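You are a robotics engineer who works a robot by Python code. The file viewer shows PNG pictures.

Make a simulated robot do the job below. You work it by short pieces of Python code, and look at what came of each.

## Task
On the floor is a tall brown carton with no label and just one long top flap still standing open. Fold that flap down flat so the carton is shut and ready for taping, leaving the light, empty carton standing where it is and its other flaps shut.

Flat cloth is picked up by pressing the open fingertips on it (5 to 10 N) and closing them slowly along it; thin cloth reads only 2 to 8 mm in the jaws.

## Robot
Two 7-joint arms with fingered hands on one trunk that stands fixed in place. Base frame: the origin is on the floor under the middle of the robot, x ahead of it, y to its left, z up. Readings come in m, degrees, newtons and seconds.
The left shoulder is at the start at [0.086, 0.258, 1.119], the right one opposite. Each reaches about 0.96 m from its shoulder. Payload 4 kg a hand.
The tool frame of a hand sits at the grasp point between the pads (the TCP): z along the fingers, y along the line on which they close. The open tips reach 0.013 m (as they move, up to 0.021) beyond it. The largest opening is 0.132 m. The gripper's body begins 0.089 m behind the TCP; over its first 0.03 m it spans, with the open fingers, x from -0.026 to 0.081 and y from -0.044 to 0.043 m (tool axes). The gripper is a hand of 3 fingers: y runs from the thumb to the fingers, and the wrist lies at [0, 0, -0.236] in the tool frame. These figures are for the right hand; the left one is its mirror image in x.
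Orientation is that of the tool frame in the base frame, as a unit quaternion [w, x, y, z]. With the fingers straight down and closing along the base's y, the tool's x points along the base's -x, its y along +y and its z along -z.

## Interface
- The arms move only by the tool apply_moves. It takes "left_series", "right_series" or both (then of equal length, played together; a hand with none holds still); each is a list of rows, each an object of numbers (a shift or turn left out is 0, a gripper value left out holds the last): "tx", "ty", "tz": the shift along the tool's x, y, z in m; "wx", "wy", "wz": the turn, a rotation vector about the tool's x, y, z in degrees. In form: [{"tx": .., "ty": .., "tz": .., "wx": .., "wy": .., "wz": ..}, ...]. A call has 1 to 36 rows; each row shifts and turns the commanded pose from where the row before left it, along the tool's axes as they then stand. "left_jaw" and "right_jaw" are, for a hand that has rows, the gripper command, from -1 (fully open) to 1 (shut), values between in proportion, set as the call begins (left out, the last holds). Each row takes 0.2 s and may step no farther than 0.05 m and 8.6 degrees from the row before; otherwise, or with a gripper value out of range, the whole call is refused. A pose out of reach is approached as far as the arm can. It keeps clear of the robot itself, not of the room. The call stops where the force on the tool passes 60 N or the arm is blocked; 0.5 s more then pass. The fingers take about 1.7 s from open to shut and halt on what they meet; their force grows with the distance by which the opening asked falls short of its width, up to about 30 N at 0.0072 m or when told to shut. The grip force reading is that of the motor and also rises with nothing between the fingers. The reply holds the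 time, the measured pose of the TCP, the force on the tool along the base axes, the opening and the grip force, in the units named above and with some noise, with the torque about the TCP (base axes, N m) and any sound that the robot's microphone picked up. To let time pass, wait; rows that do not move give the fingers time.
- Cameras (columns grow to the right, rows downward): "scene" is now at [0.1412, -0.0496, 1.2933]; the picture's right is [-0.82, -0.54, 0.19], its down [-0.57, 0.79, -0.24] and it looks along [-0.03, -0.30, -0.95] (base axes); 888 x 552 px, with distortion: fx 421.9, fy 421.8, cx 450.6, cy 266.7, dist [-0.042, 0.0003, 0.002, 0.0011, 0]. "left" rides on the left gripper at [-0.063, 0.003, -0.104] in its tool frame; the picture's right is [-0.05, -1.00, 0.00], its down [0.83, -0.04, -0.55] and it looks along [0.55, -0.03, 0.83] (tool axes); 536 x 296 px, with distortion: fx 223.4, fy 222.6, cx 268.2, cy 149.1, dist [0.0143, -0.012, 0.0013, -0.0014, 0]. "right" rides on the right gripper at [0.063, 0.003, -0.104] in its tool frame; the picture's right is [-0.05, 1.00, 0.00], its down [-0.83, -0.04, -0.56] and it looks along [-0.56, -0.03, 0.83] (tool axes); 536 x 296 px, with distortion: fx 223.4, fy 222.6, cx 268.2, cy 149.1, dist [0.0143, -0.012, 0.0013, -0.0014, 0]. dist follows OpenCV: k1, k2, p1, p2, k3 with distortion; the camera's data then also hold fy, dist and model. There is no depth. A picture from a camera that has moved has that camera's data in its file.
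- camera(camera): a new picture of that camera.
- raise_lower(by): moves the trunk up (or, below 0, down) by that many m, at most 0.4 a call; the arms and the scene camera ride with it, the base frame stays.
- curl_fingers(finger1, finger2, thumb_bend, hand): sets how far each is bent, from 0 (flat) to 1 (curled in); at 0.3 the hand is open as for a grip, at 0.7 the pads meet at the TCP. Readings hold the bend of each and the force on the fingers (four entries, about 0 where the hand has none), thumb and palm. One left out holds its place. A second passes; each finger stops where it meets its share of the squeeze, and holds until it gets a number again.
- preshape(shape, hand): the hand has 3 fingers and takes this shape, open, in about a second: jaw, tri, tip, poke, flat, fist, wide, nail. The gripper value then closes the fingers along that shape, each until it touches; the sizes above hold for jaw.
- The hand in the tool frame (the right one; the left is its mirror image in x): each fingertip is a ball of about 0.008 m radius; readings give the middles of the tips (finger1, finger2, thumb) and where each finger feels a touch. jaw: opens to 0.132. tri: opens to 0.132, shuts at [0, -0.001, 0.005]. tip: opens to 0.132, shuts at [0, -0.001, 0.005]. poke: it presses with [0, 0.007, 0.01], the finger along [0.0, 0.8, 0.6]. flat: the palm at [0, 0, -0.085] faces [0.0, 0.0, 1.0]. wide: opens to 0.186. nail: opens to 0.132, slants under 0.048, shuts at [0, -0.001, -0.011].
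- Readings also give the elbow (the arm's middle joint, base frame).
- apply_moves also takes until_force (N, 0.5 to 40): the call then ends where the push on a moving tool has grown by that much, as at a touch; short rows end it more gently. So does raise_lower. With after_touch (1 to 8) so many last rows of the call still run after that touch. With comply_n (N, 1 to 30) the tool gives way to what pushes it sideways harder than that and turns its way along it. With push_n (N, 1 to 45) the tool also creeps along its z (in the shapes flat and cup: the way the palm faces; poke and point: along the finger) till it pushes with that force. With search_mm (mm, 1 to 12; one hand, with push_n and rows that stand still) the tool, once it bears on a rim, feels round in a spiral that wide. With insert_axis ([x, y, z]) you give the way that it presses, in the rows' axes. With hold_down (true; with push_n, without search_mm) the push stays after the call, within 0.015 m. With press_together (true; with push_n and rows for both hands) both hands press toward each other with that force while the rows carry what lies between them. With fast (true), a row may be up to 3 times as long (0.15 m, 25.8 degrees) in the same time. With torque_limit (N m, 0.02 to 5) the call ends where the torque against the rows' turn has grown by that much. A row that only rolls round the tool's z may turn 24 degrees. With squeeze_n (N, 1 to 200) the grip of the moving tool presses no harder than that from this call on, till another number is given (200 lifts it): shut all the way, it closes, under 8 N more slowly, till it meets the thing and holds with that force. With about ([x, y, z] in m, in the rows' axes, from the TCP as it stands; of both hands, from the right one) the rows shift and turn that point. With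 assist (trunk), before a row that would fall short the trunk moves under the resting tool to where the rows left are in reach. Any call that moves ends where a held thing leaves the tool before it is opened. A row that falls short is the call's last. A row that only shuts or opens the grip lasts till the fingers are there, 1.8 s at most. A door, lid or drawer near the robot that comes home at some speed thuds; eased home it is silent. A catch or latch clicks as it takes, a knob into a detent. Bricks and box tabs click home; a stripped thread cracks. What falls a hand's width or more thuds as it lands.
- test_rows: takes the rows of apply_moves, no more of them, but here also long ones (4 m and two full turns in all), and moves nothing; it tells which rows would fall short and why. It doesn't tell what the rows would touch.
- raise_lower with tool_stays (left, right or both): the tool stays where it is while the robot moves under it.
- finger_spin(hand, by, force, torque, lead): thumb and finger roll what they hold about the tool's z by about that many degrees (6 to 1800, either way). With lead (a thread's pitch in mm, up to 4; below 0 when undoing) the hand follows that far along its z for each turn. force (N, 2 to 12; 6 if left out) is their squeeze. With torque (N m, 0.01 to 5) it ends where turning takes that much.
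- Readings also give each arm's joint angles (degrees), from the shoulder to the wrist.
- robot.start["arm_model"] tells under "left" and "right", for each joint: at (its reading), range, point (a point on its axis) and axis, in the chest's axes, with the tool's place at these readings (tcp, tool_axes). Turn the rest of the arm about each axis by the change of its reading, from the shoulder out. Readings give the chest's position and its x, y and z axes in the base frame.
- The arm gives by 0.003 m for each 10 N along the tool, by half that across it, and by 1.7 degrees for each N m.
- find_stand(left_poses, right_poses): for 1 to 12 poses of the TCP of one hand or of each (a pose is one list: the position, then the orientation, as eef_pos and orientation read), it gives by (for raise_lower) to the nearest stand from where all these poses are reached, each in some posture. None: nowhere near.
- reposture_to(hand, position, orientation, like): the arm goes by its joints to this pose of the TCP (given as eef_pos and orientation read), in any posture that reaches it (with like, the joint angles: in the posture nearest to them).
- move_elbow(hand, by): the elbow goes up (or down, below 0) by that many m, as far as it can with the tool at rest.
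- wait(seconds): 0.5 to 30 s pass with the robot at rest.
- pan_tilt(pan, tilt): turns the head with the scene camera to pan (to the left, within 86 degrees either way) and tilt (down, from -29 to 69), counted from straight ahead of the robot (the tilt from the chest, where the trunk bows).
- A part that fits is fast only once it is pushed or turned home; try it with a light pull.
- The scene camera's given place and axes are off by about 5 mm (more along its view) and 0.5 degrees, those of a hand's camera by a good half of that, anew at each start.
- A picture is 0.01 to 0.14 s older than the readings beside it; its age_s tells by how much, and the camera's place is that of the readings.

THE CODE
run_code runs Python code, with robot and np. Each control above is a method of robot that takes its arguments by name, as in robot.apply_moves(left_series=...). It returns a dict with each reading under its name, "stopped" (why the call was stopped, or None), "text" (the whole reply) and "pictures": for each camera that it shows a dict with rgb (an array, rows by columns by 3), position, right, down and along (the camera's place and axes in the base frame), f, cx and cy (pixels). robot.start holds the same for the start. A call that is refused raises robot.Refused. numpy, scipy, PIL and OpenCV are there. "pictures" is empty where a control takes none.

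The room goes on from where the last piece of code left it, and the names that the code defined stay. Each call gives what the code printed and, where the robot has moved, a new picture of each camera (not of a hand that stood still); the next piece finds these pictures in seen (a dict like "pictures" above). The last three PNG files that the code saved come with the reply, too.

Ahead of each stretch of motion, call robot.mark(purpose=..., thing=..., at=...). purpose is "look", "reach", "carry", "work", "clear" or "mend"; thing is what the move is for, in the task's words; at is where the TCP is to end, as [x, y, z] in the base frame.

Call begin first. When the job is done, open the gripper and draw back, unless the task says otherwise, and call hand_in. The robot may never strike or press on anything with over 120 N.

Request:
begin()

```text
The code runs in /workdir/runs/start0.
time: 0.0
left_eef_pos: [0.3369, -0.0392, 0.4781]
left_orientation: [-0.001, 0.0, 1.0, 0.001]
left_ft_force: [0.2, 0.0, -0.5]
left_ft_torque: [-0.01, -0.01, 0.0]
left_grip_width: 0.1318
left_grasp_force: 0.1
left_shape: jaw
left_bend: [0.3, 0.3, 0.3]
left_finger forces: [0.1, 0.0, 0.0, 0.0, 0.1, 0.1]
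left_fingertips: [[-0.0119, 0.0738, 0.0051], [0.0117, 0.0735, 0.0047], [0.0001, -0.0744, 0.0037]]
left_joint angles: [17.7, 6.9, -67.0, 89.3, 6.8, -84.7, 156.4]
left_elbow: [0.1245, 0.2733, 0.7805]
right_eef_pos: [0.284, -0.3013, 0.3298]
right_orientation: [-0.001, 0.0, 1.0, 0.001]
right_ft_force: [0.2, 0.4, 0.6]
right_ft_torque: [0.01, 0.0, 0.04]
right_grip_width: 0.1319
right_grasp_force: 0.0
right_shape: jaw
right_bend: [0.3, 0.3, 0.3]
right_finger forces: [0.0, 0.0, 0.0, 0.0, 0.0, 0.0]
right_fingertips: [[0.0117, 0.0738, 0.0045], [-0.0119, 0.074, 0.0045], [-0.0004, -0.0754, 0.004]]
right_joint angles: [-6.1, 25.4, -32.1, 83.0, 11.9, -53.4, -58.0]
right_elbow: [0.0076, -0.3879, 0.8184]
trunk travel left (down, up): [-0.161, 0.301]
chest position: [0.0498, -0.0009, 1.1277]
chest axes: [[0.9729, 0.0004, -0.2312], [-0.0002, 1.0, 0.0011], [0.2312, -0.001, 0.9729]]
head pan, tilt: [-57.5, 68.8]
at 0 s; pictures: scene, right, left
```

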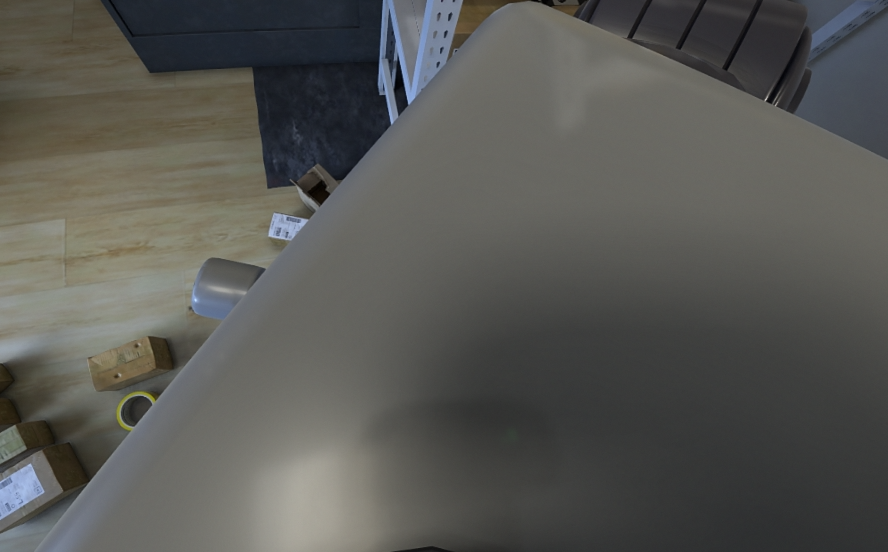

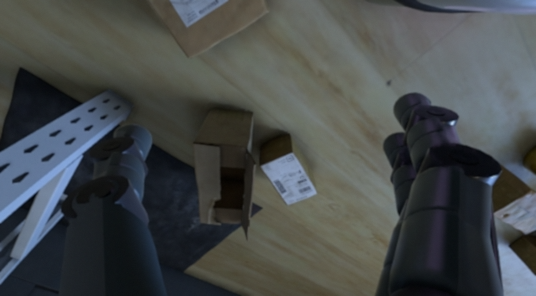

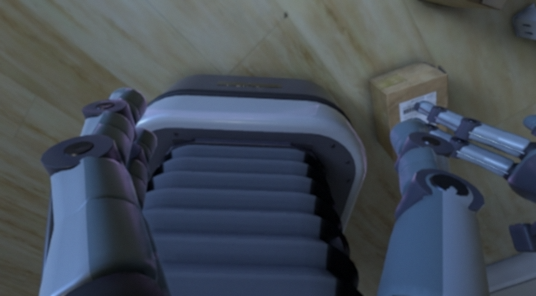

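```python
print({k:v for k,v in robot.start.items() if k not in ('pictures','text')})
for k,p in robot.start['pictures'].items():
    print(k,{a:b for a,b in p.items() if a!='rgb'})
robot.mark(purpose="look", thing="tall brown carton", at=[0.284,-0.3013,0.3298])
r=robot.pan_tilt(pan=-15,tilt=52)
print(r['text'])
```

```text
{'stopped': None, 'time': 0.0, 'left_eef_pos': [0.3369, -0.0392, 0.4781], 'left_orientation': [-0.001, 0.0, 1.0, 0.001], 'left_ft_force': [0.2, 0.0, -0.5], 'left_ft_torque': [-0.01, -0.01, 0.0], 'left_grip_width': 0.1318, 'left_grasp_force': 0.1, 'left_shape': 'jaw', 'left_bend': [0.3, 0.3, 0.3], 'left_finger forces': [0.1, 0.0, 0.0, 0.0, 0.1, 0.1], 'left_fingertips': [[-0.0119, 0.0738, 0.0051], [0.0117, 0.0735, 0.0047], [0.0001, -0.0744, 0.0037]], 'left_joint angles': [17.7, 6.9, -67.0, 89.3, 6.8, -84.7, 156.4], 'left_elbow': [0.1245, 0.2733, 0.7805], 'right_eef_pos': [0.284, -0.3013, 0.3298], 'right_orientation': [-0.001, 0.0, 1.0, 0.001], 'right_ft_force': [0.2, 0.4, 0.6], 'right_ft_torque': [0.01, 0.0, 0.04], 'right_grip_width': 0.1319, 'right_grasp_force': 0.0, 'right_shape': 'jaw', 'right_bend': [0.3, 0.3, 0.3], 'right_finger forces': [0.0, 0.0, 0.0, 0.0, 0.0, 0.0], 'right_fingertips': [[0.0117, 0.0738, 0.0045], [-0.0119, 0.074, 0.0045], [-0.0004, -0.0754, 0.004]], 'right_joint angles': [-6.1, 25.4, -32.1, 83.0, 11.9, -53.4, -58.0], 'right_elbow': [0.0076, -0.3879, 0.8184], 'trunk travel left (down, up)': [-0.161, 0.301], 'chest position': [0.0498, -0.0009, 1.1277], 'chest axes': [[0.9729, 0.0004, -0.2312], [-0.0002, 1.0, 0.0011], [0.2312, -0.001, 0.9729]], 'head pan, tilt': [-57.5, 68.8], 'arm_model': {'left': {'at': [17.67, 6.92, -66.98, 89.29, 6.76, -84.68, 156.37], 'range': [[-66.0, 170.0], [-23.0, 147.0], [-147.0, 147.0], [2.0, 144.0], [-164.0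, 164.0], [-115.0, 115.0], [-172.0, 172.0]], 'point': [[0.0373, 0.1859, 0.0002], [0.0373, 0.2594, 0.0002], [0.0682, 0.2716, -0.0961], [0.1532, 0.2712, -0.3204], [0.2115, 0.1666, -0.3498], [0.3733, -0.0382, -0.3352], [0.386, -0.0383, -0.3886]], 'axis': [[-0.0003, -1.0, 0.0011], [0.9521, 0.0001, 0.3058], [-0.3036, -0.1195, 0.9453], [-0.8619, -0.3884, -0.3259], [-0.4098, 0.9122, -0.0033], [-0.8911, -0.4011, -0.2123], [-0.2321, 0.0009, 0.9727]], 'slides': [False, False, False, False, False, False, False], 'tcp': [0.4281, -0.0384, -0.565], 'tool_axes': [[-0.9727, -0.0003, -0.2321], [-0.0001, 1.0, -0.0009], [0.2321, -0.0009, -0.9727]]}, 'right': {'at': [-6.14, 25.4, -32.11, 83.01, 11.86, -53.35, -58.04], 'range': [[-66.0, 170.0], [-23.0, 147.0], [-147.0, 147.0], [2.0, 144.0], [-164.0, 164.0], [-115.0, 115.0], [-172.0, 172.0]], 'point': [[0.0372, -0.1834, 0.0006], [0.0372, -0.257, 0.0007], [0.0275, -0.3007, -0.0908], [0.0308, -0.3878, -0.3142], [0.1201, -0.3526, -0.3915], [0.3565, -0.3006, -0.4905], [0.3693, -0.3007, -0.544]], 'axis': [[-0.0003, -1.0, 0.0011], [-0.9945, 0.0004, 0.1047], [-0.0947, -0.4298, -0.8979], [0.5665, -0.765, 0.3064], [0.801, 0.4237, -0.4229], [0.5145, -0.8484, 0.1246], [0.2326, -0.0017, -0.9726]], 'slides': [False, False, False, False, False, False, False], 'tcp': [0.4115, -0.301, -0.7203], 'tool_axes': [[-0.9726, -0.0002, -0.2326], [0.0002, 1.0, -0.0017], [0.2326, -0.0017, -0.9726]]}}}
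scene {'position': array([ 0.1412, -0.0496,  1.2933]), 'right': array([-0.8201, -0.5383,  0.1943]), 'down': array([-0.5717,  0.7859, -0.2358]), 'along': array([-0.0258, -0.3044, -0.9522]), 'f': 421.9, 'cx': 450.6, 'cy': 266.7, 'fy': 421.8, 'dist': array([-0.042 ,  0.0003,  0.002 ,  0.0011,  0.    ]), 'model': 'radial', 'age_s': 0.052}
right {'position': array([ 0.222 , -0.2984,  0.4334]), 'right': array([ 5.210e-02,  9.987e-01, -7.000e-04]), 'down': array([ 0.8313, -0.0429,  0.5541]), 'along': array([ 0.5534, -0.0294, -0.8324]), 'f': 223.4, 'cx': 268.2, 'cy': 149.1, 'fy': 222.6, 'dist': array([ 0.0143, -0.012 ,  0.0013, -0.0014,  0.    ]), 'model': 'radial', 'age_s': 0.03}
left {'position': array([ 0.4   , -0.0386,  0.5813]), 'right': array([ 0.054 , -0.9985, -0.0019]), 'down': array([-0.83  , -0.0459,  0.5558]), 'along': array([-0.5551, -0.0284, -0.8313]), 'f': 223.4, 'cx': 268.2, 'cy': 149.1, 'fy': 222.6, 'dist': array([ 0.0143, -0.012 ,  0.0013, -0.0014,  0.    ]), 'model': 'radial', 'age_s': 0.021}
time: 1.5
left_eef_pos: [0.3369, -0.0389, 0.4778]
left_orientation: [-0.001, 0.0, 1.0, 0.001]
left_ft_force: [0.0, 0.3, -0.4]
left_ft_torque: [-0.01, -0.02, -0.01]
left_grip_width: 0.1318
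left_grasp_force: 0.1
left_shape: jaw
left_bend: [0.3, 0.3, 0.3]
left_finger forces: [0.1, 0.0, 0.1, 0.0, 0.0, 0.0]
left_fingertips: [[-0.0119, 0.0738, 0.0051], [0.0117, 0.0735, 0.0047], [0.0001, -0.0744, 0.0037]]
left_joint angles: [17.7, 6.9, -66.9, 89.3, 6.8, -84.7, 156.3]
left_elbow: [0.1267, 0.2712, 0.7796]
right_eef_pos: [0.2839, -0.3012, 0.3298]
right_orientation: [-0.001, 0.0, 1.0, 0.001]
right_ft_force: [-0.5, -0.1, 0.1]
right_ft_torque: [0.01, -0.01, -0.04]
right_grip_width: 0.1319
right_grasp_force: 0.0
right_shape: jaw
right_bend: [0.3, 0.3, 0.3]
right_finger forces: [0.0, 0.0, 0.0, 0.1, 0.0, 0.0]
right_fingertips: [[0.0117, 0.0738, 0.0045], [-0.0119, 0.074, 0.0045], [-0.0004, -0.0754, 0.004]]
right_joint angles: [-6.1, 25.4, -32.1, 83.0, 12.0, -53.4, -58.1]
right_elbow: [0.0076, -0.3879, 0.8184]
trunk travel left (down, up): [-0.161, 0.301]
chest position: [0.0499, -0.0009, 1.1277]
chest axes: [[0.9729, 0.0003, -0.2312], [0.0, 1.0, 0.0011], [0.2312, -0.0011, 0.9729]]
head pan, tilt: [-14.9, 51.9]
at 1 s; pictures: scene
```

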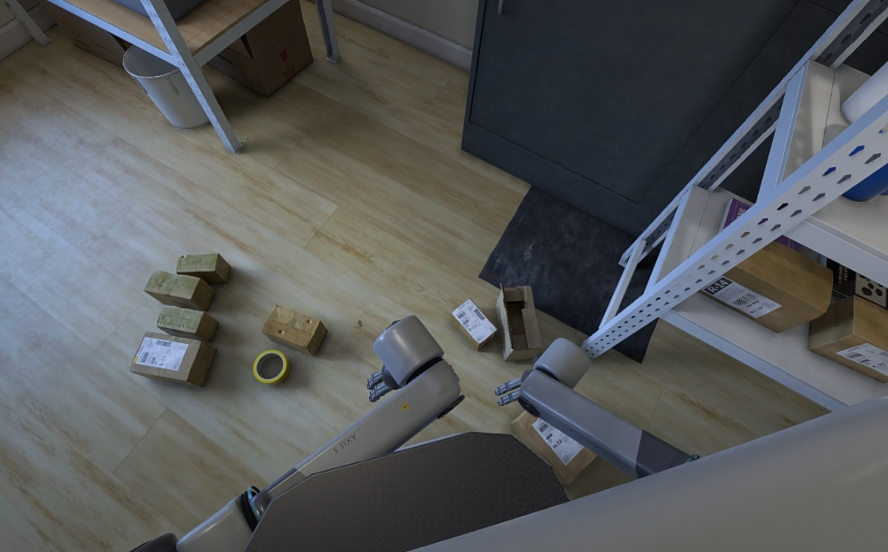

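```python
from PIL import Image
import cv2
S0=robot.camera(camera='scene')['pictures']['scene']
R0=robot.camera(camera='right')['pictures']['right']
for p in (S0,R0): print({a:b for a,b in p.items() if a!='rgb'})
def crop(p,box,s,name,gam=1.0):
    im=Image.fromarray((255*(p['rgb']/255.)**gam).astype(np.uint8)).crop(box)
    im=im.resize((im.width*s,im.height*s),Image.BICUBIC); im.save(name)
crop(S0,(440,270,570,380),8,'s0.png',0.7)
crop(R0,(170,90,330,250),6,'r0.png',0.6)
```

```text
{'position': array([ 0.1886, -0.0214,  1.3025]), 'right': array([-0.251 , -0.9662,  0.0586]), 'down': array([-0.8824,  0.2035, -0.4242]), 'along': array([ 0.3979, -0.1582, -0.9037]), 'f': 421.9, 'cx': 450.6, 'cy': 266.7, 'fy': 421.8, 'dist': array([-0.042 ,  0.0003,  0.002 ,  0.0011,  0.    ]), 'model': 'radial', 'age_s': 0.04}
{'position': array([ 0.222 , -0.2984,  0.4334]), 'right': array([5.200e-02, 9.987e-01, 2.000e-04]), 'down': array([ 0.8319, -0.0434,  0.5532]), 'along': array([ 0.5525, -0.0285, -0.8331]), 'f': 223.4, 'cx': 268.2, 'cy': 149.1, 'fy': 222.6, 'dist': array([ 0.0143, -0.012 ,  0.0013, -0.0014,  0.    ]), 'model': 'radial', 'age_s': 0.051}
at 1 s; pictures: s0.png, r0.png
```

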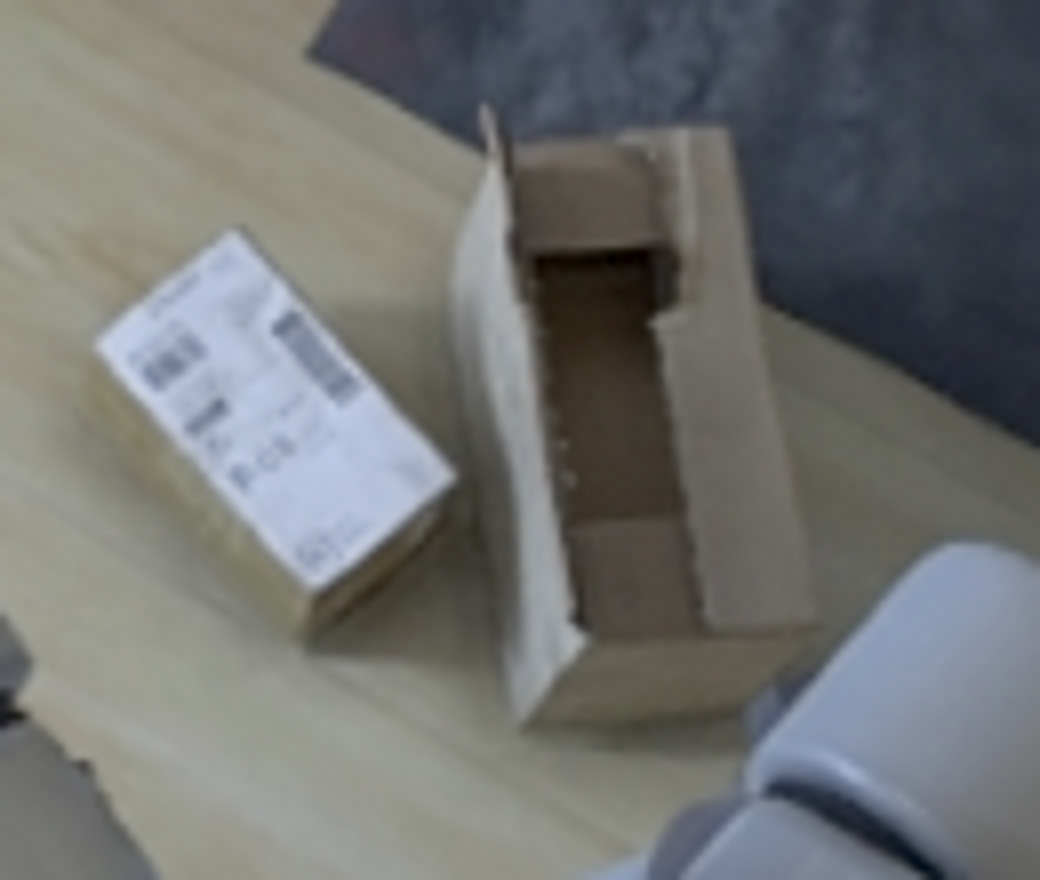

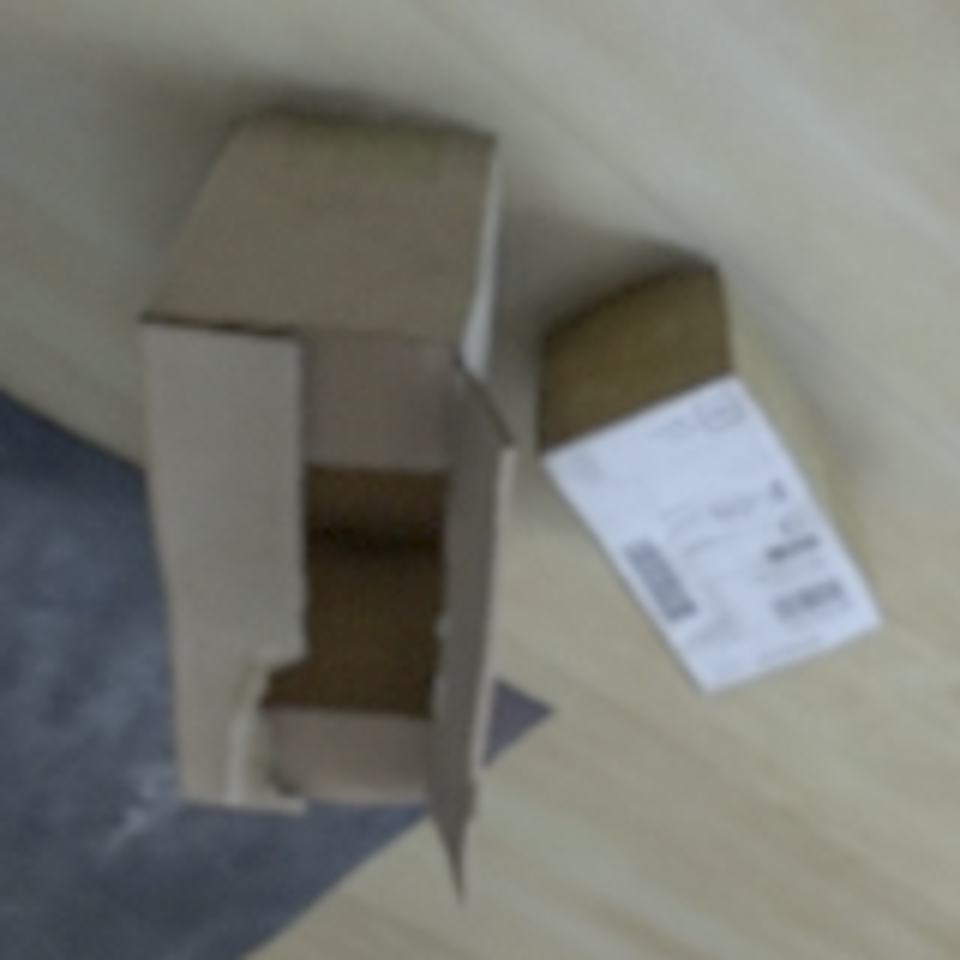

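```python
def ray(p,uv):
    K=np.array([[p['f'],0,p['cx']],[0,p['fy'],p['cy']],[0,0,1]])
    n=cv2.undistortPoints(np.array([[uv]],float),K,np.array(p['dist']))[0,0]
    d=n[0]*p['right']+n[1]*p['down']+p['along']; return np.array(p['position']),d/np.linalg.norm(d)
def proj(p,X):
    K=np.array([[p['f'],0,p['cx']],[0,p['fy'],p['cy']],[0,0,1]])
    X=np.atleast_2d(X)-p['position']; c=np.stack([X@p['right'],X@p['down'],X@p['along']],1)
    return cv2.projectPoints(c,np.zeros(3),np.zeros(3),K,np.array(p['dist']))[0][:,0]
def tri(*rs):
    A=sum(np.eye(3)-np.outer(d,d) for o,d in rs); b=sum((np.eye(3)-np.outer(d,d))@o for o,d in rs)
    X=np.linalg.solve(A,b); return X,[float(np.linalg.norm(np.cross(X-o,d))) for o,d in rs]
def onz(p,uv,z):
    o,d=ray(p,uv); return o+d*(z-o[2])/d[2]
def un(uv,box,s): return ((uv[0]+.5)/s-.5+box[0],(uv[1]+.5)/s-.5+box[1])
sb=(440,270); rb=(170,90)
P={'A near top R':((815,622),(143,320)),'B far top R':((725,128),(185,800)),'C near bot L':((522,725),(495,138)),
'D near hinge':((585,638),(460,355)),'E flap far tip':((485,105),(462,905)),'F flap near tip':((570,600),(512,445)),
'G':((705,628),(300,340)),'H far hinge':((512,150),(430,800)),'notch':((655,322),(302,660)),
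'lab1':((455,478),(545,458)),'lab2':((315,590),(735,375)),'lab3':((97,345),(880,622)),'lab4':((235,230),(705,690)),'mat':((308,52),(553,710)),'labbot':((303,635),(715,265))}
np.set_printoptions(precision=4,suppress=True)
for k,(a,b) in P.items():
    print(k,*tri(ray(S0,un(a,sb,8)),ray(R0,un(b,rb,6))))
print(onz(R0,un((495,138),rb,6),0),onz(R0,un((250,115),rb,6),0),onz(S0,un((522,725),sb,8),0))
print('shelf foot',onz(S0,(592,352),0),onz(R0,(115,105),0))
```

```text
A near top R [ 0.3962 -0.4162  0.1449] [0.004533704546436089, 0.0045337045464359]
B far top R [ 0.5842 -0.4478  0.1423] [0.004270727407720428, 0.004270727407720345]
C near bot L [ 0.4149 -0.3387 -0.0044] [0.004440575106002195, 0.004440575106002248]
D near hinge [ 0.4144 -0.338   0.1359] [0.00570851083309894, 0.005708510833098891]
E flap far tip [ 0.6052 -0.3547  0.1695] [0.005388318277257088, 0.005388318277257033]
F flap near tip [ 0.4214 -0.3256  0.1685] [0.0030517991698786303, 0.0030517991698787894]
G [ 0.4052 -0.3785  0.1416] [0.004776322778888929, 0.004776322778888835]
H far hinge [ 0.598  -0.3686  0.1341] [0.004584135801010823, 0.004584135801010765]
notch [ 0.5163 -0.396   0.1466] [0.004753983358821011, 0.004753983358820863]
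lab1 [ 0.4963 -0.3238  0.0764] [0.004957847579763769, 0.004957847579763725]
lab2 [ 0.4699 -0.2604  0.0692] [0.0046294427858302985, 0.00462944278583023]
lab3 [ 0.5816 -0.2056  0.0722] [0.00541584546617203, 0.00541584546617199]
lab4 [ 0.6135 -0.2702  0.0739] [0.0054865906503502124, 0.005486590650350135]
mat [ 0.7103 -0.3375 -0.0044] [0.0047842640052746, 0.0047842640052744665]
labbot [ 0.4689 -0.2628 -0.001 ] [0.003242340680649349, 0.0032423406806494546]
[ 0.4154 -0.3422  0.    ] [ 0.4024 -0.426   0.    ] [ 0.412  -0.3336  0.    ]
shelf foot [ 0.369  -0.6151  0.    ] [ 0.3841 -0.6204  0.    ]
at 1 s; pictures: none, as the robot has not moved
```

```python
from scipy.spatial.transform import Rotation as Rot
for k,uv in dict(A=(143,320),B=(185,800),D=(460,352),H=(432,800),G=(300,340),Gf=(303,808)).items():
    print(k,onz(R0,un(uv,rb,6),0.14))
yaw=np.radians(-9.6)
e=np.array([np.cos(yaw),np.sin(yaw),0]); u=np.array([-np.sin(yaw),np.cos(yaw),0]); Z=np.array([0,0,1.])
def Rtool(tilt,pitch=0):
    t=np.radians(tilt); y=np.cos(t)*u+np.sin(t)*Z; z=np.sin(t)*u-np.cos(t)*Z
    R=np.stack([np.cross(y,z),y,z],1)
    return Rot.from_rotvec(-u*np.radians(pitch)).as_matrix()@R
def quat(R): q=Rot.from_matrix(R).as_quat(); return [q[3],q[0],q[1],q[2]]
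def Rq(q): return Rot.from_quat([q[1],q[2],q[3],q[0]]).as_matrix()
Hm=np.array([0.506,-0.357,0.138])
for pitch in (0,15):
    ps=[list(Hm-0.03*u+[0,0,dz])+quat(Rtool(20,pitch)) for dz in (-0.005,0.1)]
    print(pitch,Rtool(20,pitch)[:,2],robot.find_stand(right_poses=ps)['text'])
pl=[list(Hm+0.0*u+[0,0,0.02])+quat(Rtool(-45,20))]
print(robot.find_stand(left_poses=pl)['text'])
crop(S0,(480,320,720,520),4,'s1.png',0.7)
crop(R0,(0,0,536,296),2,'r1.png',0.6)
```

```text
A [ 0.399  -0.4231  0.14  ]
B [ 0.5879 -0.4537  0.14  ]
D [ 0.4132 -0.3428  0.14  ]
H [ 0.5926 -0.3712  0.14  ]
G [ 0.4072 -0.3839  0.14  ]
Gf [ 0.5943 -0.415   0.14  ]
0 [ 0.057   0.3372 -0.9397] by: None
15 [ 0.2968  0.2967 -0.9077] by: None
by: None
at 1 s; pictures: scene, s1.png, r1.png
```

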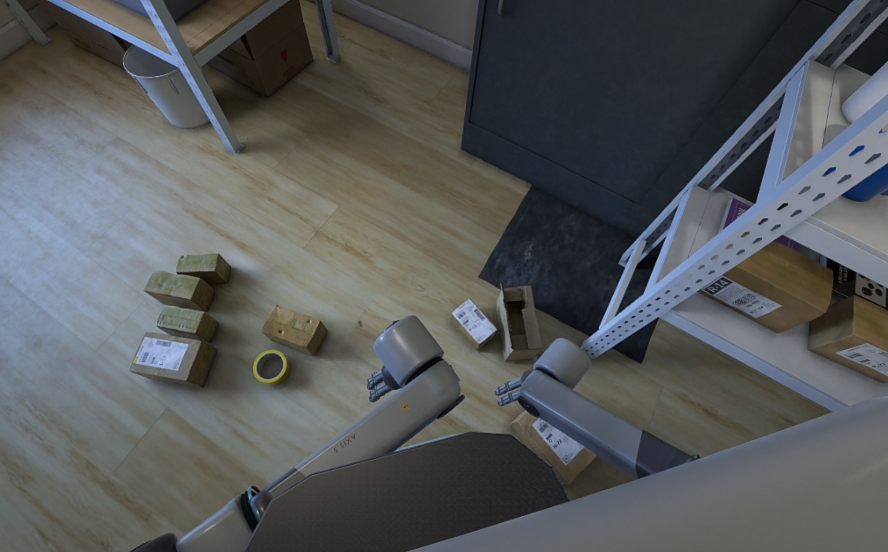

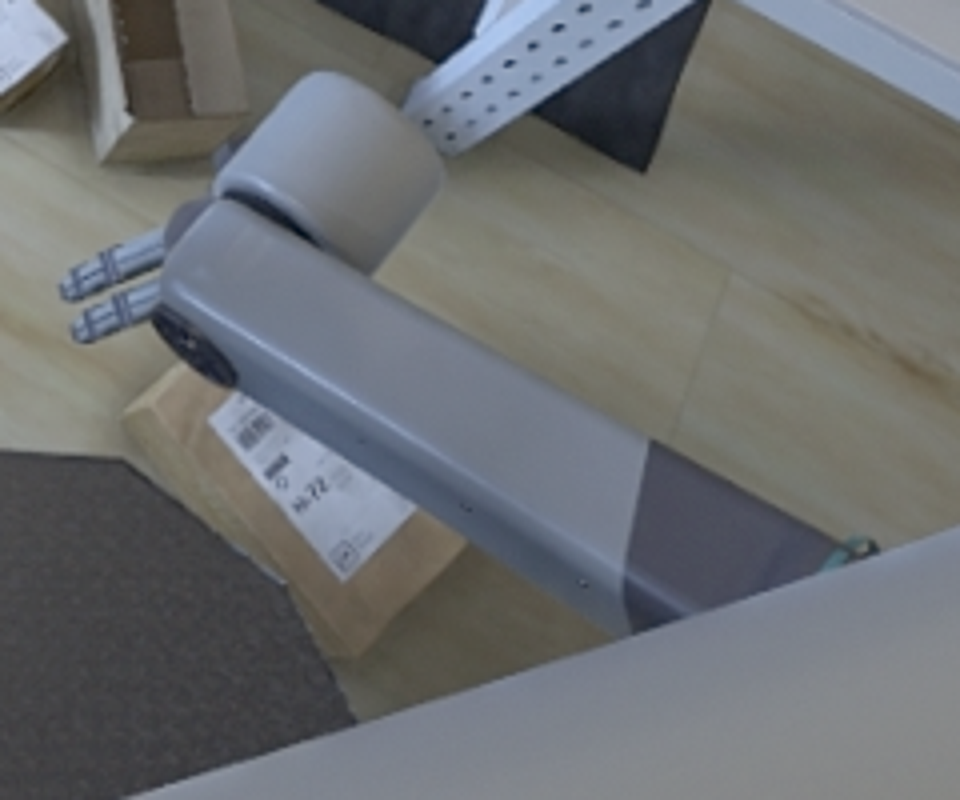

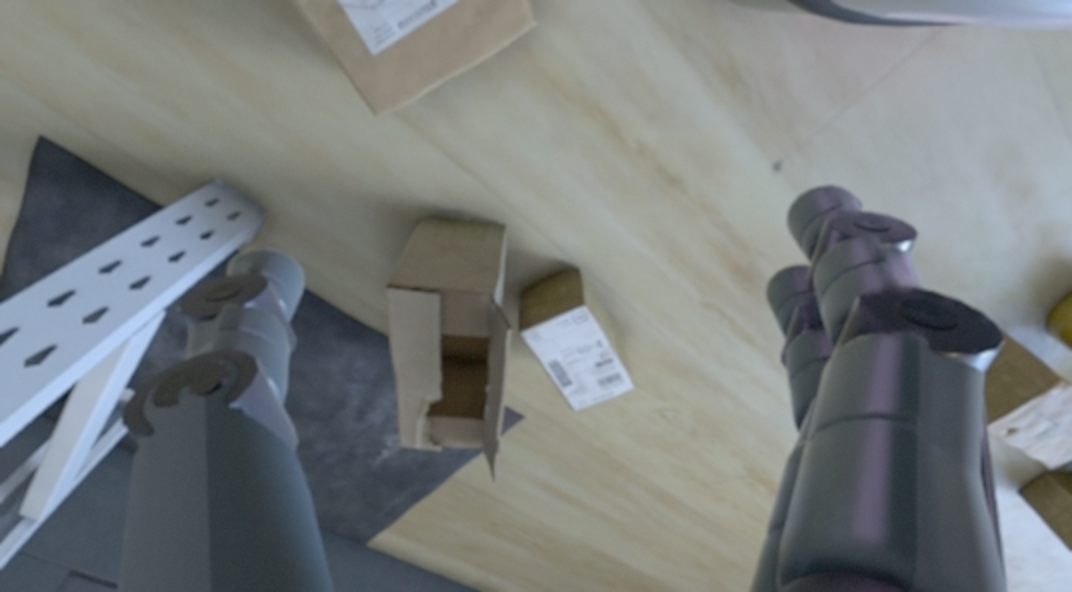

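```python
for de in (0,-0.05):
  for tilt in (20,10,0,-15):
    out=[]
    for pitch in (0,15,30):
        ps=[list(Hm-0.03*u+de*e+[0,0,0.0])+quat(Rtool(tilt,pitch))]
        out.append(robot.find_stand(right_poses=ps)['text'])
    print(de,tilt,out)
cur=robot.start
def row(p0,R0_,p1,R1_):
    d=R0_.T@(np.array(p1)-p0); w=np.degrees(Rot.from_matrix(R0_.T@R1_).as_rotvec())
    return dict(tx=d[0],ty=d[1],tz=d[2],wx=w[0],wy=w[1],wz=w[2])
p0=np.array(cur['right_eef_pos']);Rc=Rq(cur['right_orientation'])
print(robot.test_rows(right_series=[row(p0,Rc,Hm-0.03*u,Rtool(20,15))])['text'])
```

```text
0 20 ['by: None', 'by: None', 'by: None']
0 10 ['by: None', 'by: None', 'by: None']
0 0 ['by: None', 'by: None', 'by: None']
0 -15 ['by: None', 'by: None', 'by: None']
-0.05 20 ['by: None', 'by: None', 'by: None']
-0.05 10 ['by: None', 'by: None', 'by: None']
-0.05 0 ['by: None', 'by: -0.1', 'by: -0.1']
-0.05 -15 ['by: None', 'by: -0.1', 'by: None']
right hand would fall short: row 1 (row 1: the arm is stretched; short by 0.144 m and 12.0 degrees; the last pose is in reach with the trunk moved by -0.15 m; with assist the robot looks for a place from which the rows are in reach)
right fingertips at the last pose, as now bent (base frame): [[0.496, -0.314, 0.156], [0.519, -0.318, 0.162], [0.497, -0.457, 0.111]]
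at 1 s; pictures: scene
```

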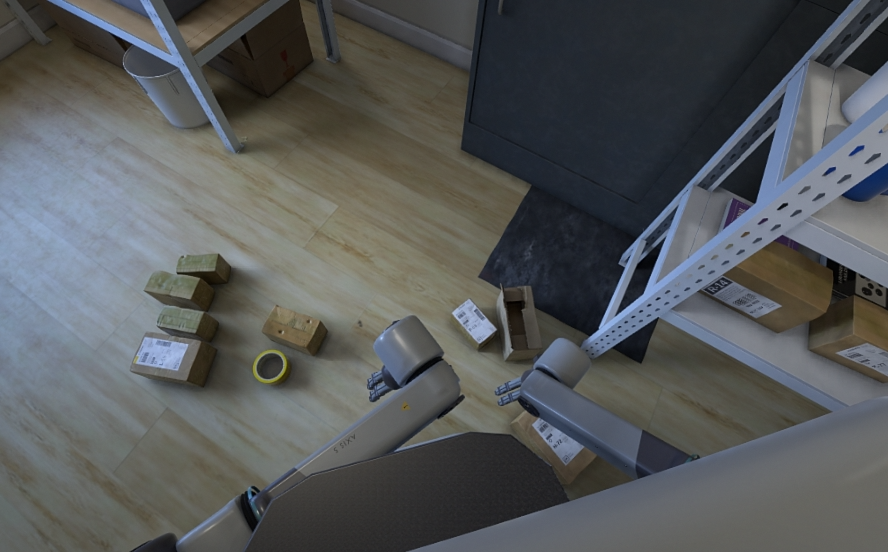

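```python
robot.mark(purpose="reach", thing="open long flap of the tall brown carton", at=[0.49,-0.39,0.24])
r=robot.raise_lower(by=-0.16,tool_stays="right")
print(r['text'])
```

```text
time: 4.6
left_eef_pos: [0.3364, -0.039, 0.3188]
left_orientation: [0.0, -0.001, 1.0, 0.001]
left_ft_force: [-0.5, 1.0, -0.1]
left_ft_torque: [0.01, -0.01, -0.01]
left_grip_width: 0.1318
left_grasp_force: 0.1
left_shape: jaw
left_bend: [0.3, 0.3, 0.3]
left_finger forces: [0.1, 0.0, 0.0, 0.0, 0.0, 0.0]
left_fingertips: [[-0.0119, 0.0738, 0.0051], [0.0117, 0.0735, 0.0047], [0.0001, -0.0744, 0.0037]]
left_joint angles: [33.9, 15.0, -79.2, 106.0, 5.7, -91.8, 169.7]
left_elbow: [0.202, 0.3147, 0.5741]
right_eef_pos: [0.2854, -0.302, 0.329]
right_orientation: [0.0, 0.0, 1.0, 0.001]
right_ft_force: [-1.0, 0.0, -0.6]
right_ft_torque: [-0.02, -0.01, -0.02]
right_grip_width: 0.1319
right_grasp_force: 0.1
right_shape: jaw
right_bend: [0.3, 0.3, 0.3]
right_finger forces: [0.0, 0.0, 0.0, 0.0, 0.1, 0.1]
right_fingertips: [[0.0117, 0.0738, 0.0045], [-0.0119, 0.074, 0.0045], [-0.0004, -0.0754, 0.004]]
right_joint angles: [-22.8, 38.6, -17.6, 132.1, 6.7, -70.0, -50.8]
right_elbow: [-0.0225, -0.4619, 0.7256]
trunk travel left (down, up): [-0.001, 0.461]
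chest position: [0.1451, -0.0017, 0.9287]
chest axes: [[0.858, 0.0006, -0.5136], [0.0, 1.0, 0.0011], [0.5136, -0.001, 0.858]]
head pan, tilt: [-14.9, 51.9]
at 5 s; pictures: scene, left
```

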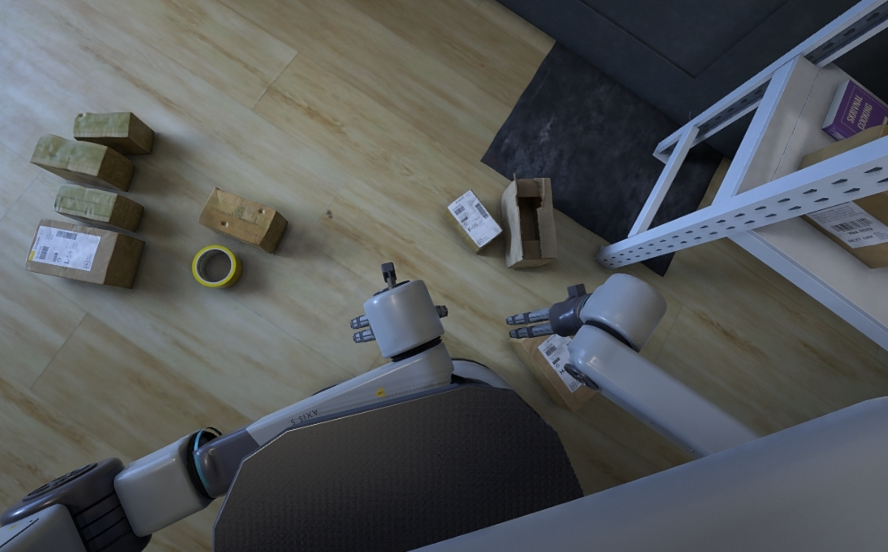

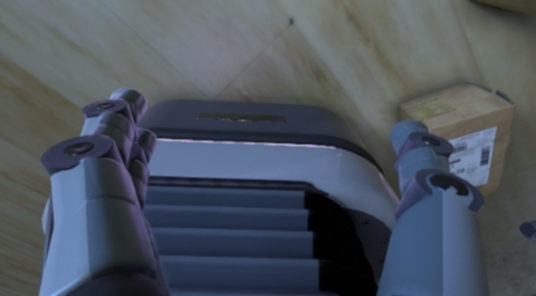

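```python
cur=r
S1=robot.camera(camera='scene')['pictures']['scene']
print({a:b for a,b in S1.items() if a!='rgb'})
crop(S1,(470,165,580,280),8,'s1.png',0.7)
p0=np.array(cur['right_eef_pos']);Rc=Rq(cur['right_orientation'])
for tilt,pitch in ((20,15),(20,5),(15,10),(25,10)):
    Rt=Rtool(tilt,pitch)
    pa=Hm-0.03*u+[0,0,0.1]; pb=Hm-0.03*u+[0,0,0.0]; pc=Hm-0.06*u+[0,0,-0.015]
    print(tilt,pitch,robot.test_rows(right_series=[row(p0,Rc,pa,Rt),row(pa,Rt,pb,Rt),row(pb,Rt,pc,Rt)])['text'])
print(robot.find_stand(left_poses=[list(Hm-0.07*e+[0,0,0.02])+quat(Rtool(-35,15))])['text'])
print('shelf foot',onz(S1,(603,256),0))
```

```text
{'position': array([ 0.3305, -0.0211,  1.0546]), 'right': array([-0.2212, -0.9663,  0.1313]), 'down': array([-0.9693,  0.203 , -0.1387]), 'along': array([ 0.1074, -0.158 , -0.9816]), 'f': 421.9, 'cx': 450.6, 'cy': 266.7, 'fy': 421.8, 'dist': array([-0.042 ,  0.0003,  0.002 ,  0.0011,  0.    ]), 'model': 'radial', 'age_s': 0.026}
20 15 every row is in reach
right fingertips at the last pose, as now bent (base frame): [[0.49, -0.343, 0.142], [0.512, -0.347, 0.148], [0.49, -0.485, 0.097]]
20 5 every row is in reach
right fingertips at the last pose, as now bent (base frame): [[0.493, -0.343, 0.144], [0.516, -0.347, 0.146], [0.485, -0.485, 0.096]]
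15 10 every row is in reach
right fingertips at the last pose, as now bent (base frame): [[0.492, -0.342, 0.137], [0.516, -0.346, 0.141], [0.486, -0.487, 0.102]]
25 10 every row is in reach
right fingertips at the last pose, as now bent (base frame): [[0.49, -0.345, 0.149], [0.513, -0.349, 0.153], [0.489, -0.482, 0.09]]
by: None
shelf foot [ 0.3896 -0.6035  0.    ]
at 5 s; pictures: scene, s1.png
```

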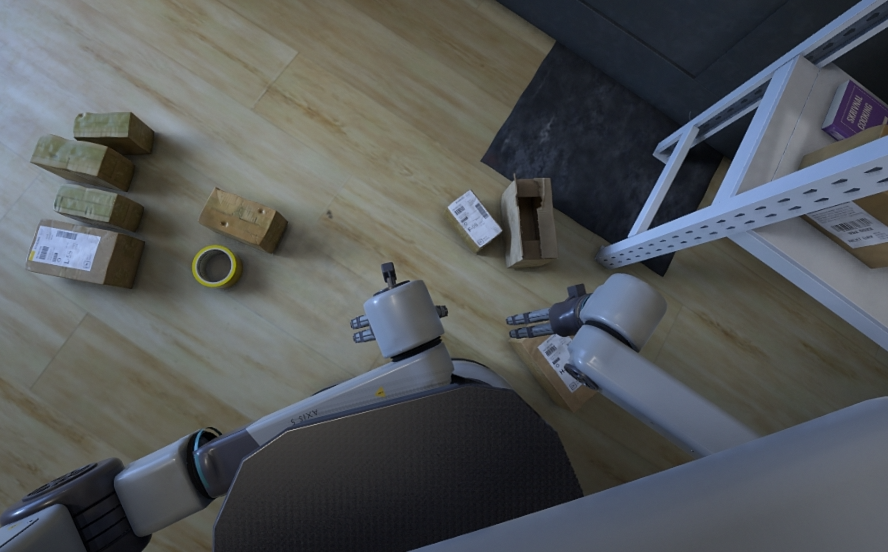

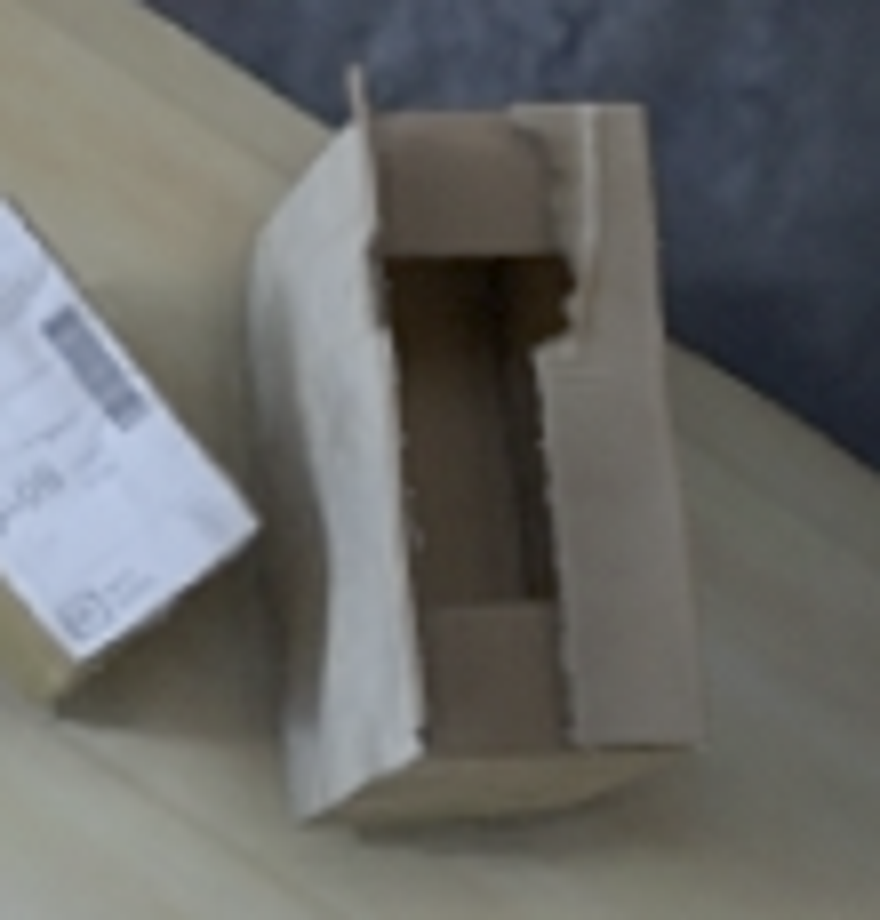

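```python
from scipy.spatial.transform import Slerp
def rows_through(p0,R0_,poses):
    out=[];p=np.array(p0);R=R0_
    for (p1,R1) in poses:
        out.append({k:float(v) for k,v in row(p,R,p1,R1).items()}); p=np.array(p1);R=R1
    return out
def line(p0,R0_,p1,R1,n):
    sl=Slerp([0,1],Rot.from_matrix([R0_,R1])); o=[]
    for i in range(1,n+1):
        t=i/n; s=0.5*t+0.5*(3*t*t-2*t**3)
        o.append((np.array(p0)+(np.array(p1)-p0)*s,sl(s).as_matrix()))
    return o
Rt=Rtool(20,0)
Hw=Hm-0.012*e
pa=Hw-0.035*u+[0,0,0.092]; pb=Hw-0.035*u+[0,0,0.01]; pc=Hw-0.06*u+[0,0,-0.008]
t=robot.test_rows(right_series=[row(p0,Rc,pa,Rt),row(pa,Rt,pb,Rt),row(pb,Rt,pc,Rt)])['text']; print(t)
if 'every row' in t:
    robot.mark(purpose="reach", thing="open long flap of the tall brown carton", at=[float(x) for x in pa])
    r=robot.apply_moves(right_series=rows_through(p0,Rc,line(p0,Rc,pa,Rt,8)))
    cmd=(pa,Rt)
    print(r['text'])
```

```text
every row is in reach
right fingertips at the last pose, as now bent (base frame): [[0.483, -0.342, 0.152], [0.506, -0.346, 0.152], [0.471, -0.482, 0.103]]
time: 7.3
left_eef_pos: [0.3369, -0.0399, 0.3172]
left_orientation: [-0.001, -0.001, 1.0, 0.001]
left_ft_force: [0.5, 0.2, -0.2]
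left_ft_torque: [-0.01, -0.01, 0.01]
left_grip_width: 0.1318
left_grasp_force: 0.0
left_shape: jaw
left_bend: [0.3, 0.3, 0.3]
left_finger forces: [0.0, 0.0, 0.0, 0.0, 0.0, 0.1]
left_fingertips: [[-0.0119, 0.0738, 0.0051], [0.0117, 0.0735, 0.0047], [0.0001, -0.0744, 0.0037]]
left_joint angles: [33.8, 15.0, -79.2, 105.9, 5.7, -91.6, 169.8]
left_elbow: [0.2021, 0.3166, 0.5734]
right_eef_pos: [0.4858, -0.3886, 0.231]
right_orientation: [0.015, 0.081, 0.981, 0.173]
right_ft_force: [0.2, -0.8, 0.4]
right_ft_torque: [-0.02, 0.0, 0.03]
right_grip_width: 0.1319
right_grasp_force: 0.0
right_shape: jaw
right_bend: [0.3, 0.3, 0.3]
right_finger forces: [0.1, 0.0, 0.0, 0.1, 0.0, 0.0]
right_fingertips: [[0.0117, 0.0738, 0.0045], [-0.0119, 0.074, 0.0045], [-0.0004, -0.0754, 0.004]]
right_joint angles: [15.2, 38.6, -13.6, 92.0, 55.1, -61.5, -76.8]
right_elbow: [0.1327, -0.4658, 0.6398]
right joints allow a turn about the tool's z of: [300.0, -100.0]
trunk travel left (down, up): [-0.001, 0.461]
chest position: [0.1454, -0.0007, 0.929]
chest axes: [[0.8578, 0.0008, -0.514], [0.0, 1.0, 0.0015], [0.514, -0.0013, 0.8578]]
head pan, tilt: [-14.9, 51.9]
at 7 s; pictures: scene, right
```

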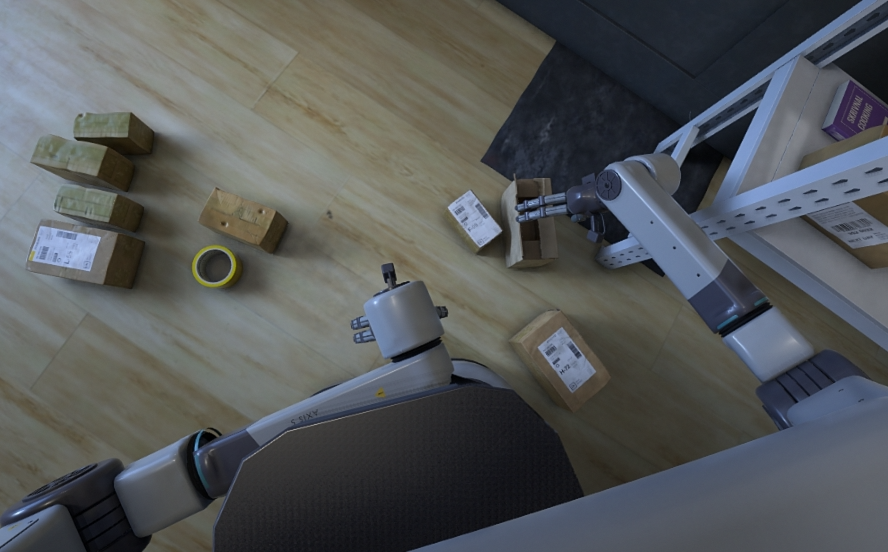

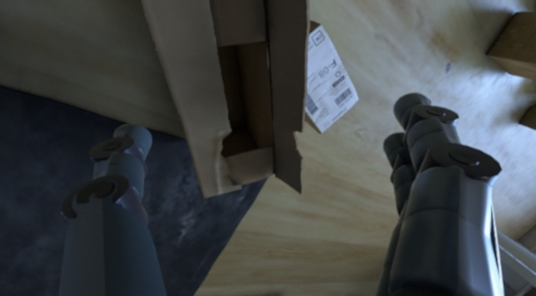

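```python
R1=robot.camera(camera='right')['pictures']['right']
print({a:b for a,b in R1.items() if a!='rgb'})
crop(R1,(130,0,370,210),5,'r1.png',0.55)
```

```text
{'position': array([ 0.4184, -0.4116,  0.3302]), 'right': array([0.207 , 0.9164, 0.3427]), 'down': array([ 0.7815, -0.3655,  0.5057]), 'along': array([ 0.5887,  0.1632, -0.7917]), 'f': 223.4, 'cx': 268.2, 'cy': 149.1, 'fy': 222.6, 'dist': array([ 0.0143, -0.012 ,  0.0013, -0.0014,  0.    ]), 'model': 'radial', 'age_s': 0.03}
at 7 s; pictures: r1.png
```

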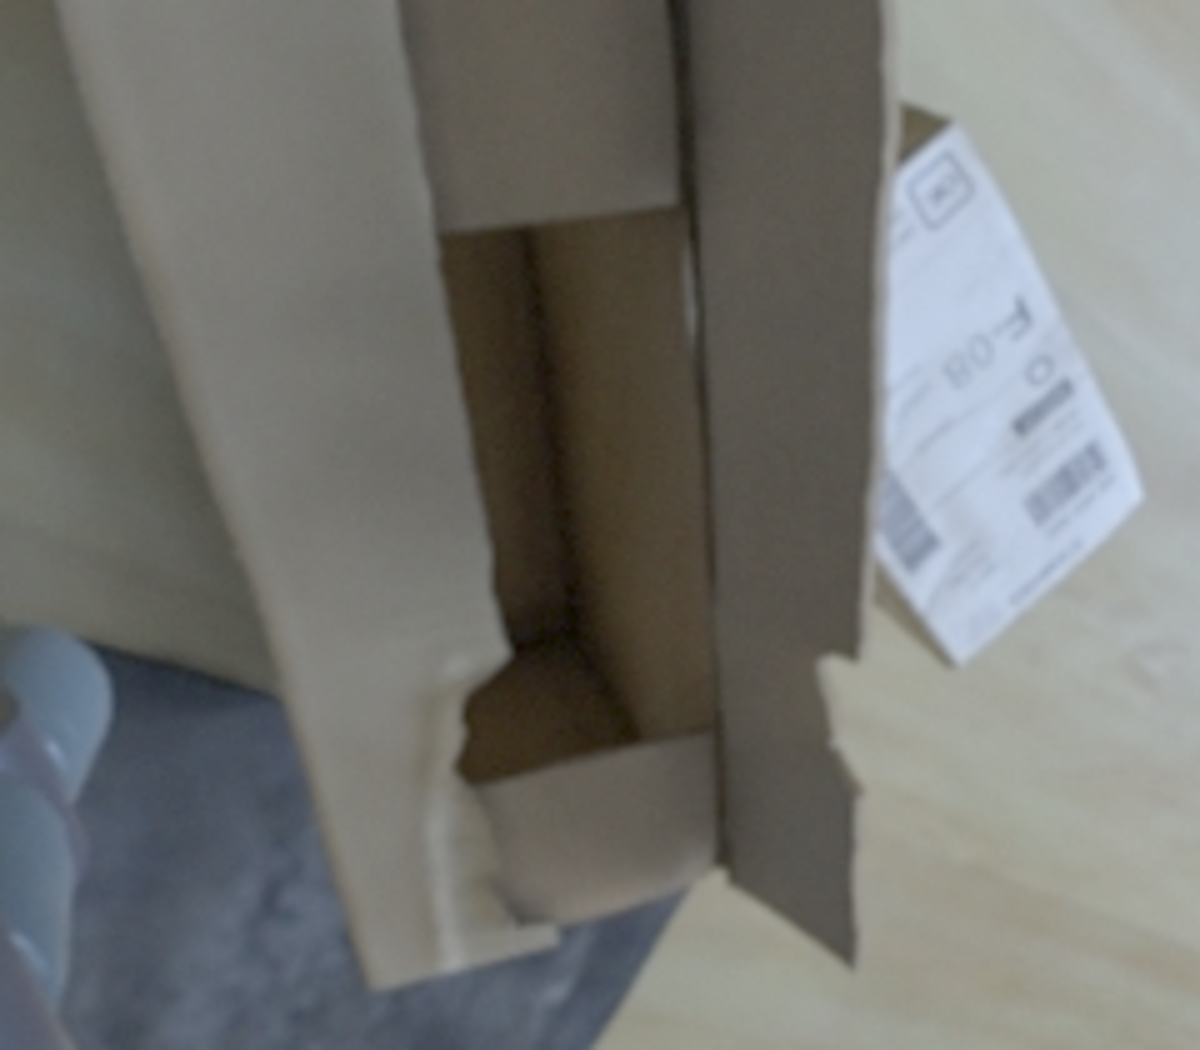

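```python
b1=(130,0)
Q={'B':((185,800),(372,990),(643,103)),'Gf':((303,808),(557,942),(513,103)),'H':((432,800),(725,868),None),'E':((462,905),(855,966),(355,65)),
'notch':((302,660),(511,655),(535,350)),'lab2':((735,375),(955,122),(78,660)),'lab3':((880,622),(1143,495),None),'lab4':((705,690),(958,665),None),
'sf near':((447,472),(682,205),None),'sf far':((433,717),(714,730),None)}
def cf(X): d=X-Hm; return np.array([d@e,d@u,X[2]])
for k,(a,b,c) in Q.items():
    X,res=tri(ray(R0,un(a,rb,6)),ray(R1,un(b,b1,5)))
    s=''
    if c: X2,res2=tri(ray(S1,un(c,(470,165),8)),ray(R1,un(b,b1,5))); s=f'{cf(X2)} {res2[0]:.4f}'
    print(k,X,cf(X),round(res[0],4),s)
# lines: intersect the planes of two views
def plane(p,a,b):
    o,d1=ray(p,a);_,d2=ray(p,b);n=np.cross(d1,d2);return o,n/np.linalg.norm(n)
def onplane(p,uv,pl):
    o,d=ray(p,uv);return o+d*((pl[0]-o)@pl[1])/(d@pl[1])
pl=plane(R0,un((512,445),rb,6),un((478,770),rb,6))
for uv in ((893,20),(882,300),(866,640)): print('flap edge',cf(onplane(R1,un(uv,b1,5),pl)))
for uv in ((680,20),(700,330),(718,700)): print('hinge',cf(onz(R1,un(uv,b1,5),0.138)))
for uv in ((60,10),(170,370),(280,700)): print('far wall',cf(onz(R1,un(uv,b1,5),0.141)))
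for uv in ((400,10),(460,350),(497,610)): print('shut flap edge',cf(onz(R1,un(uv,b1,5),0.143)))
```

```text
B [ 0.5926 -0.4559  0.136 ] [ 0.1019 -0.0831  0.136 ] 0.0002 [ 0.1024 -0.0813  0.1325] 0.0028
Gf [ 0.597  -0.4152  0.1389] [ 0.0994 -0.0422  0.1389] 0.001 [ 0.102  -0.0394  0.1346] 0.0024
H [ 0.5989 -0.372   0.1359] [0.0941 0.0007 0.1359] 0.0008 
E [ 0.6012 -0.3586  0.1759] [0.0941 0.0143 0.1759] 0.0016 [0.1007 0.0195 0.1699] 0.0021
notch [ 0.5215 -0.4024  0.1428] [ 0.0229 -0.0421  0.1428] 0.0002 [ 0.0274 -0.0397  0.1311] 0.0018
lab2 [ 0.4681 -0.2643  0.0776] [-0.0528  0.0851  0.0776] 0.0009 [-0.0514  0.0909  0.0697] 0.0002
lab3 [ 0.5794 -0.2111  0.0791] [0.0481 0.1561 0.0791] 0.0006 
lab4 [ 0.6125 -0.2751  0.0788] [0.0913 0.0985 0.0788] 0.0007 
sf near [ 0.4561 -0.3506  0.137 ] [-0.0503 -0.002   0.137 ] 0.0009 
sf far [ 0.5597 -0.3667  0.1349] [ 0.0546 -0.0006  0.1349] 0.0015 
flap edge [-0.0745  0.0141  0.1787]
flap edge [-0.0405  0.0141  0.1787]
flap edge [0.0158 0.0141 0.1778]
hinge [-0.0756 -0.0003  0.138 ]
hinge [-0.0298  0.0005  0.138 ]
hinge [0.0465 0.0007 0.138 ]
far wall [-0.0809 -0.0853  0.141 ]
far wall [-0.0355 -0.0853  0.141 ]
far wall [ 0.0232 -0.0839  0.141 ]
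shut flap edge [-0.0788 -0.0428  0.143 ]
shut flap edge [-0.0331 -0.0422  0.143 ]
shut flap edge [ 0.0131 -0.0432  0.143 ]
at 7 s; pictures: none, as the robot has not moved
```

```python
def W(uu,v,ee=-0.012): return np.array([Hm[0],Hm[1],0])+ee*e+uu*u+v*Z
def pose_ft(f,t):
    f=np.array(f);t=np.array(t);d=f-t;D=np.linalg.norm(d);w=D-0.017
    R=Rtool(np.degrees(np.arctan2(d[1],d[0])),0)
    zt=0.0045+0.008*(1-((w-0.066)/0.066)**2)
    m=(f+t)/2
    return W(*m)-zt*R[:,2],R,float(np.clip(1-w/0.066,-1,1))
def tips(r):
    p=np.array(r['right_eef_pos']);R=Rq(r['right_orientation'])
    return [cf(p+R@np.array(t)) for t in r['right_fingertips']]
def rep(r):
    print(r['stopped'],'t',r['time'],'F',r['right_ft_force'],'w',r['right_grip_width'],'ff',r['right_finger forces'],'elbow',r['right_elbow'])
    print('tips (e,u,z)',*tips(r), 'tool',r['right_fingertips'])
    print([l for l in r['text'].split('\n') if 'sound' in l or 'touch' in l or 'short' in l])
print('shelf',onz(S1,(603,256),0),onz(S1,(657,153),0))
p1,R_1,j=pose_ft((0.033,0.172),(-0.097,0.122))
print(p1,j)
robot.mark(purpose="reach", thing="open long flap of the tall brown carton", at=[float(x) for x in p1])
r=robot.apply_moves(right_series=rows_through(*cmd,line(*cmd,p1,R_1,5)),right_jaw=j)
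cmd=(p1,R_1); rep(r)
R2=robot.camera(camera='right')['pictures']['right']; S2=robot.camera(camera='scene')['pictures']['scene']
crop(R2,(0,0,536,296),2,'r1.png',0.55); crop(S2,(470,140,700,290),5,'s1.png',0.7)
```

```text
shelf [ 0.3896 -0.6035  0.    ] [ 0.6465 -0.8523  0.    ]
[ 0.4884 -0.3889  0.1532] -0.8527861026036545
None t 8.8 F [0.5, 0.2, -0.8] w 0.121 ff [0.0, 0.0, 0.0, 0.0, 0.0, 0.0] elbow [0.1724, -0.4322, 0.6168]
tips (e,u,z) [-0.0265  0.0311  0.1733] [-0.0023  0.0313  0.1743] [-0.0138 -0.0999  0.1259] tool [[0.0122, 0.0688, 0.0057], [-0.012, 0.0693, 0.0048], [-0.0002, -0.0705, 0.0035]]
[]
at 9 s; pictures: scene, right, r1.png, s1.png
```

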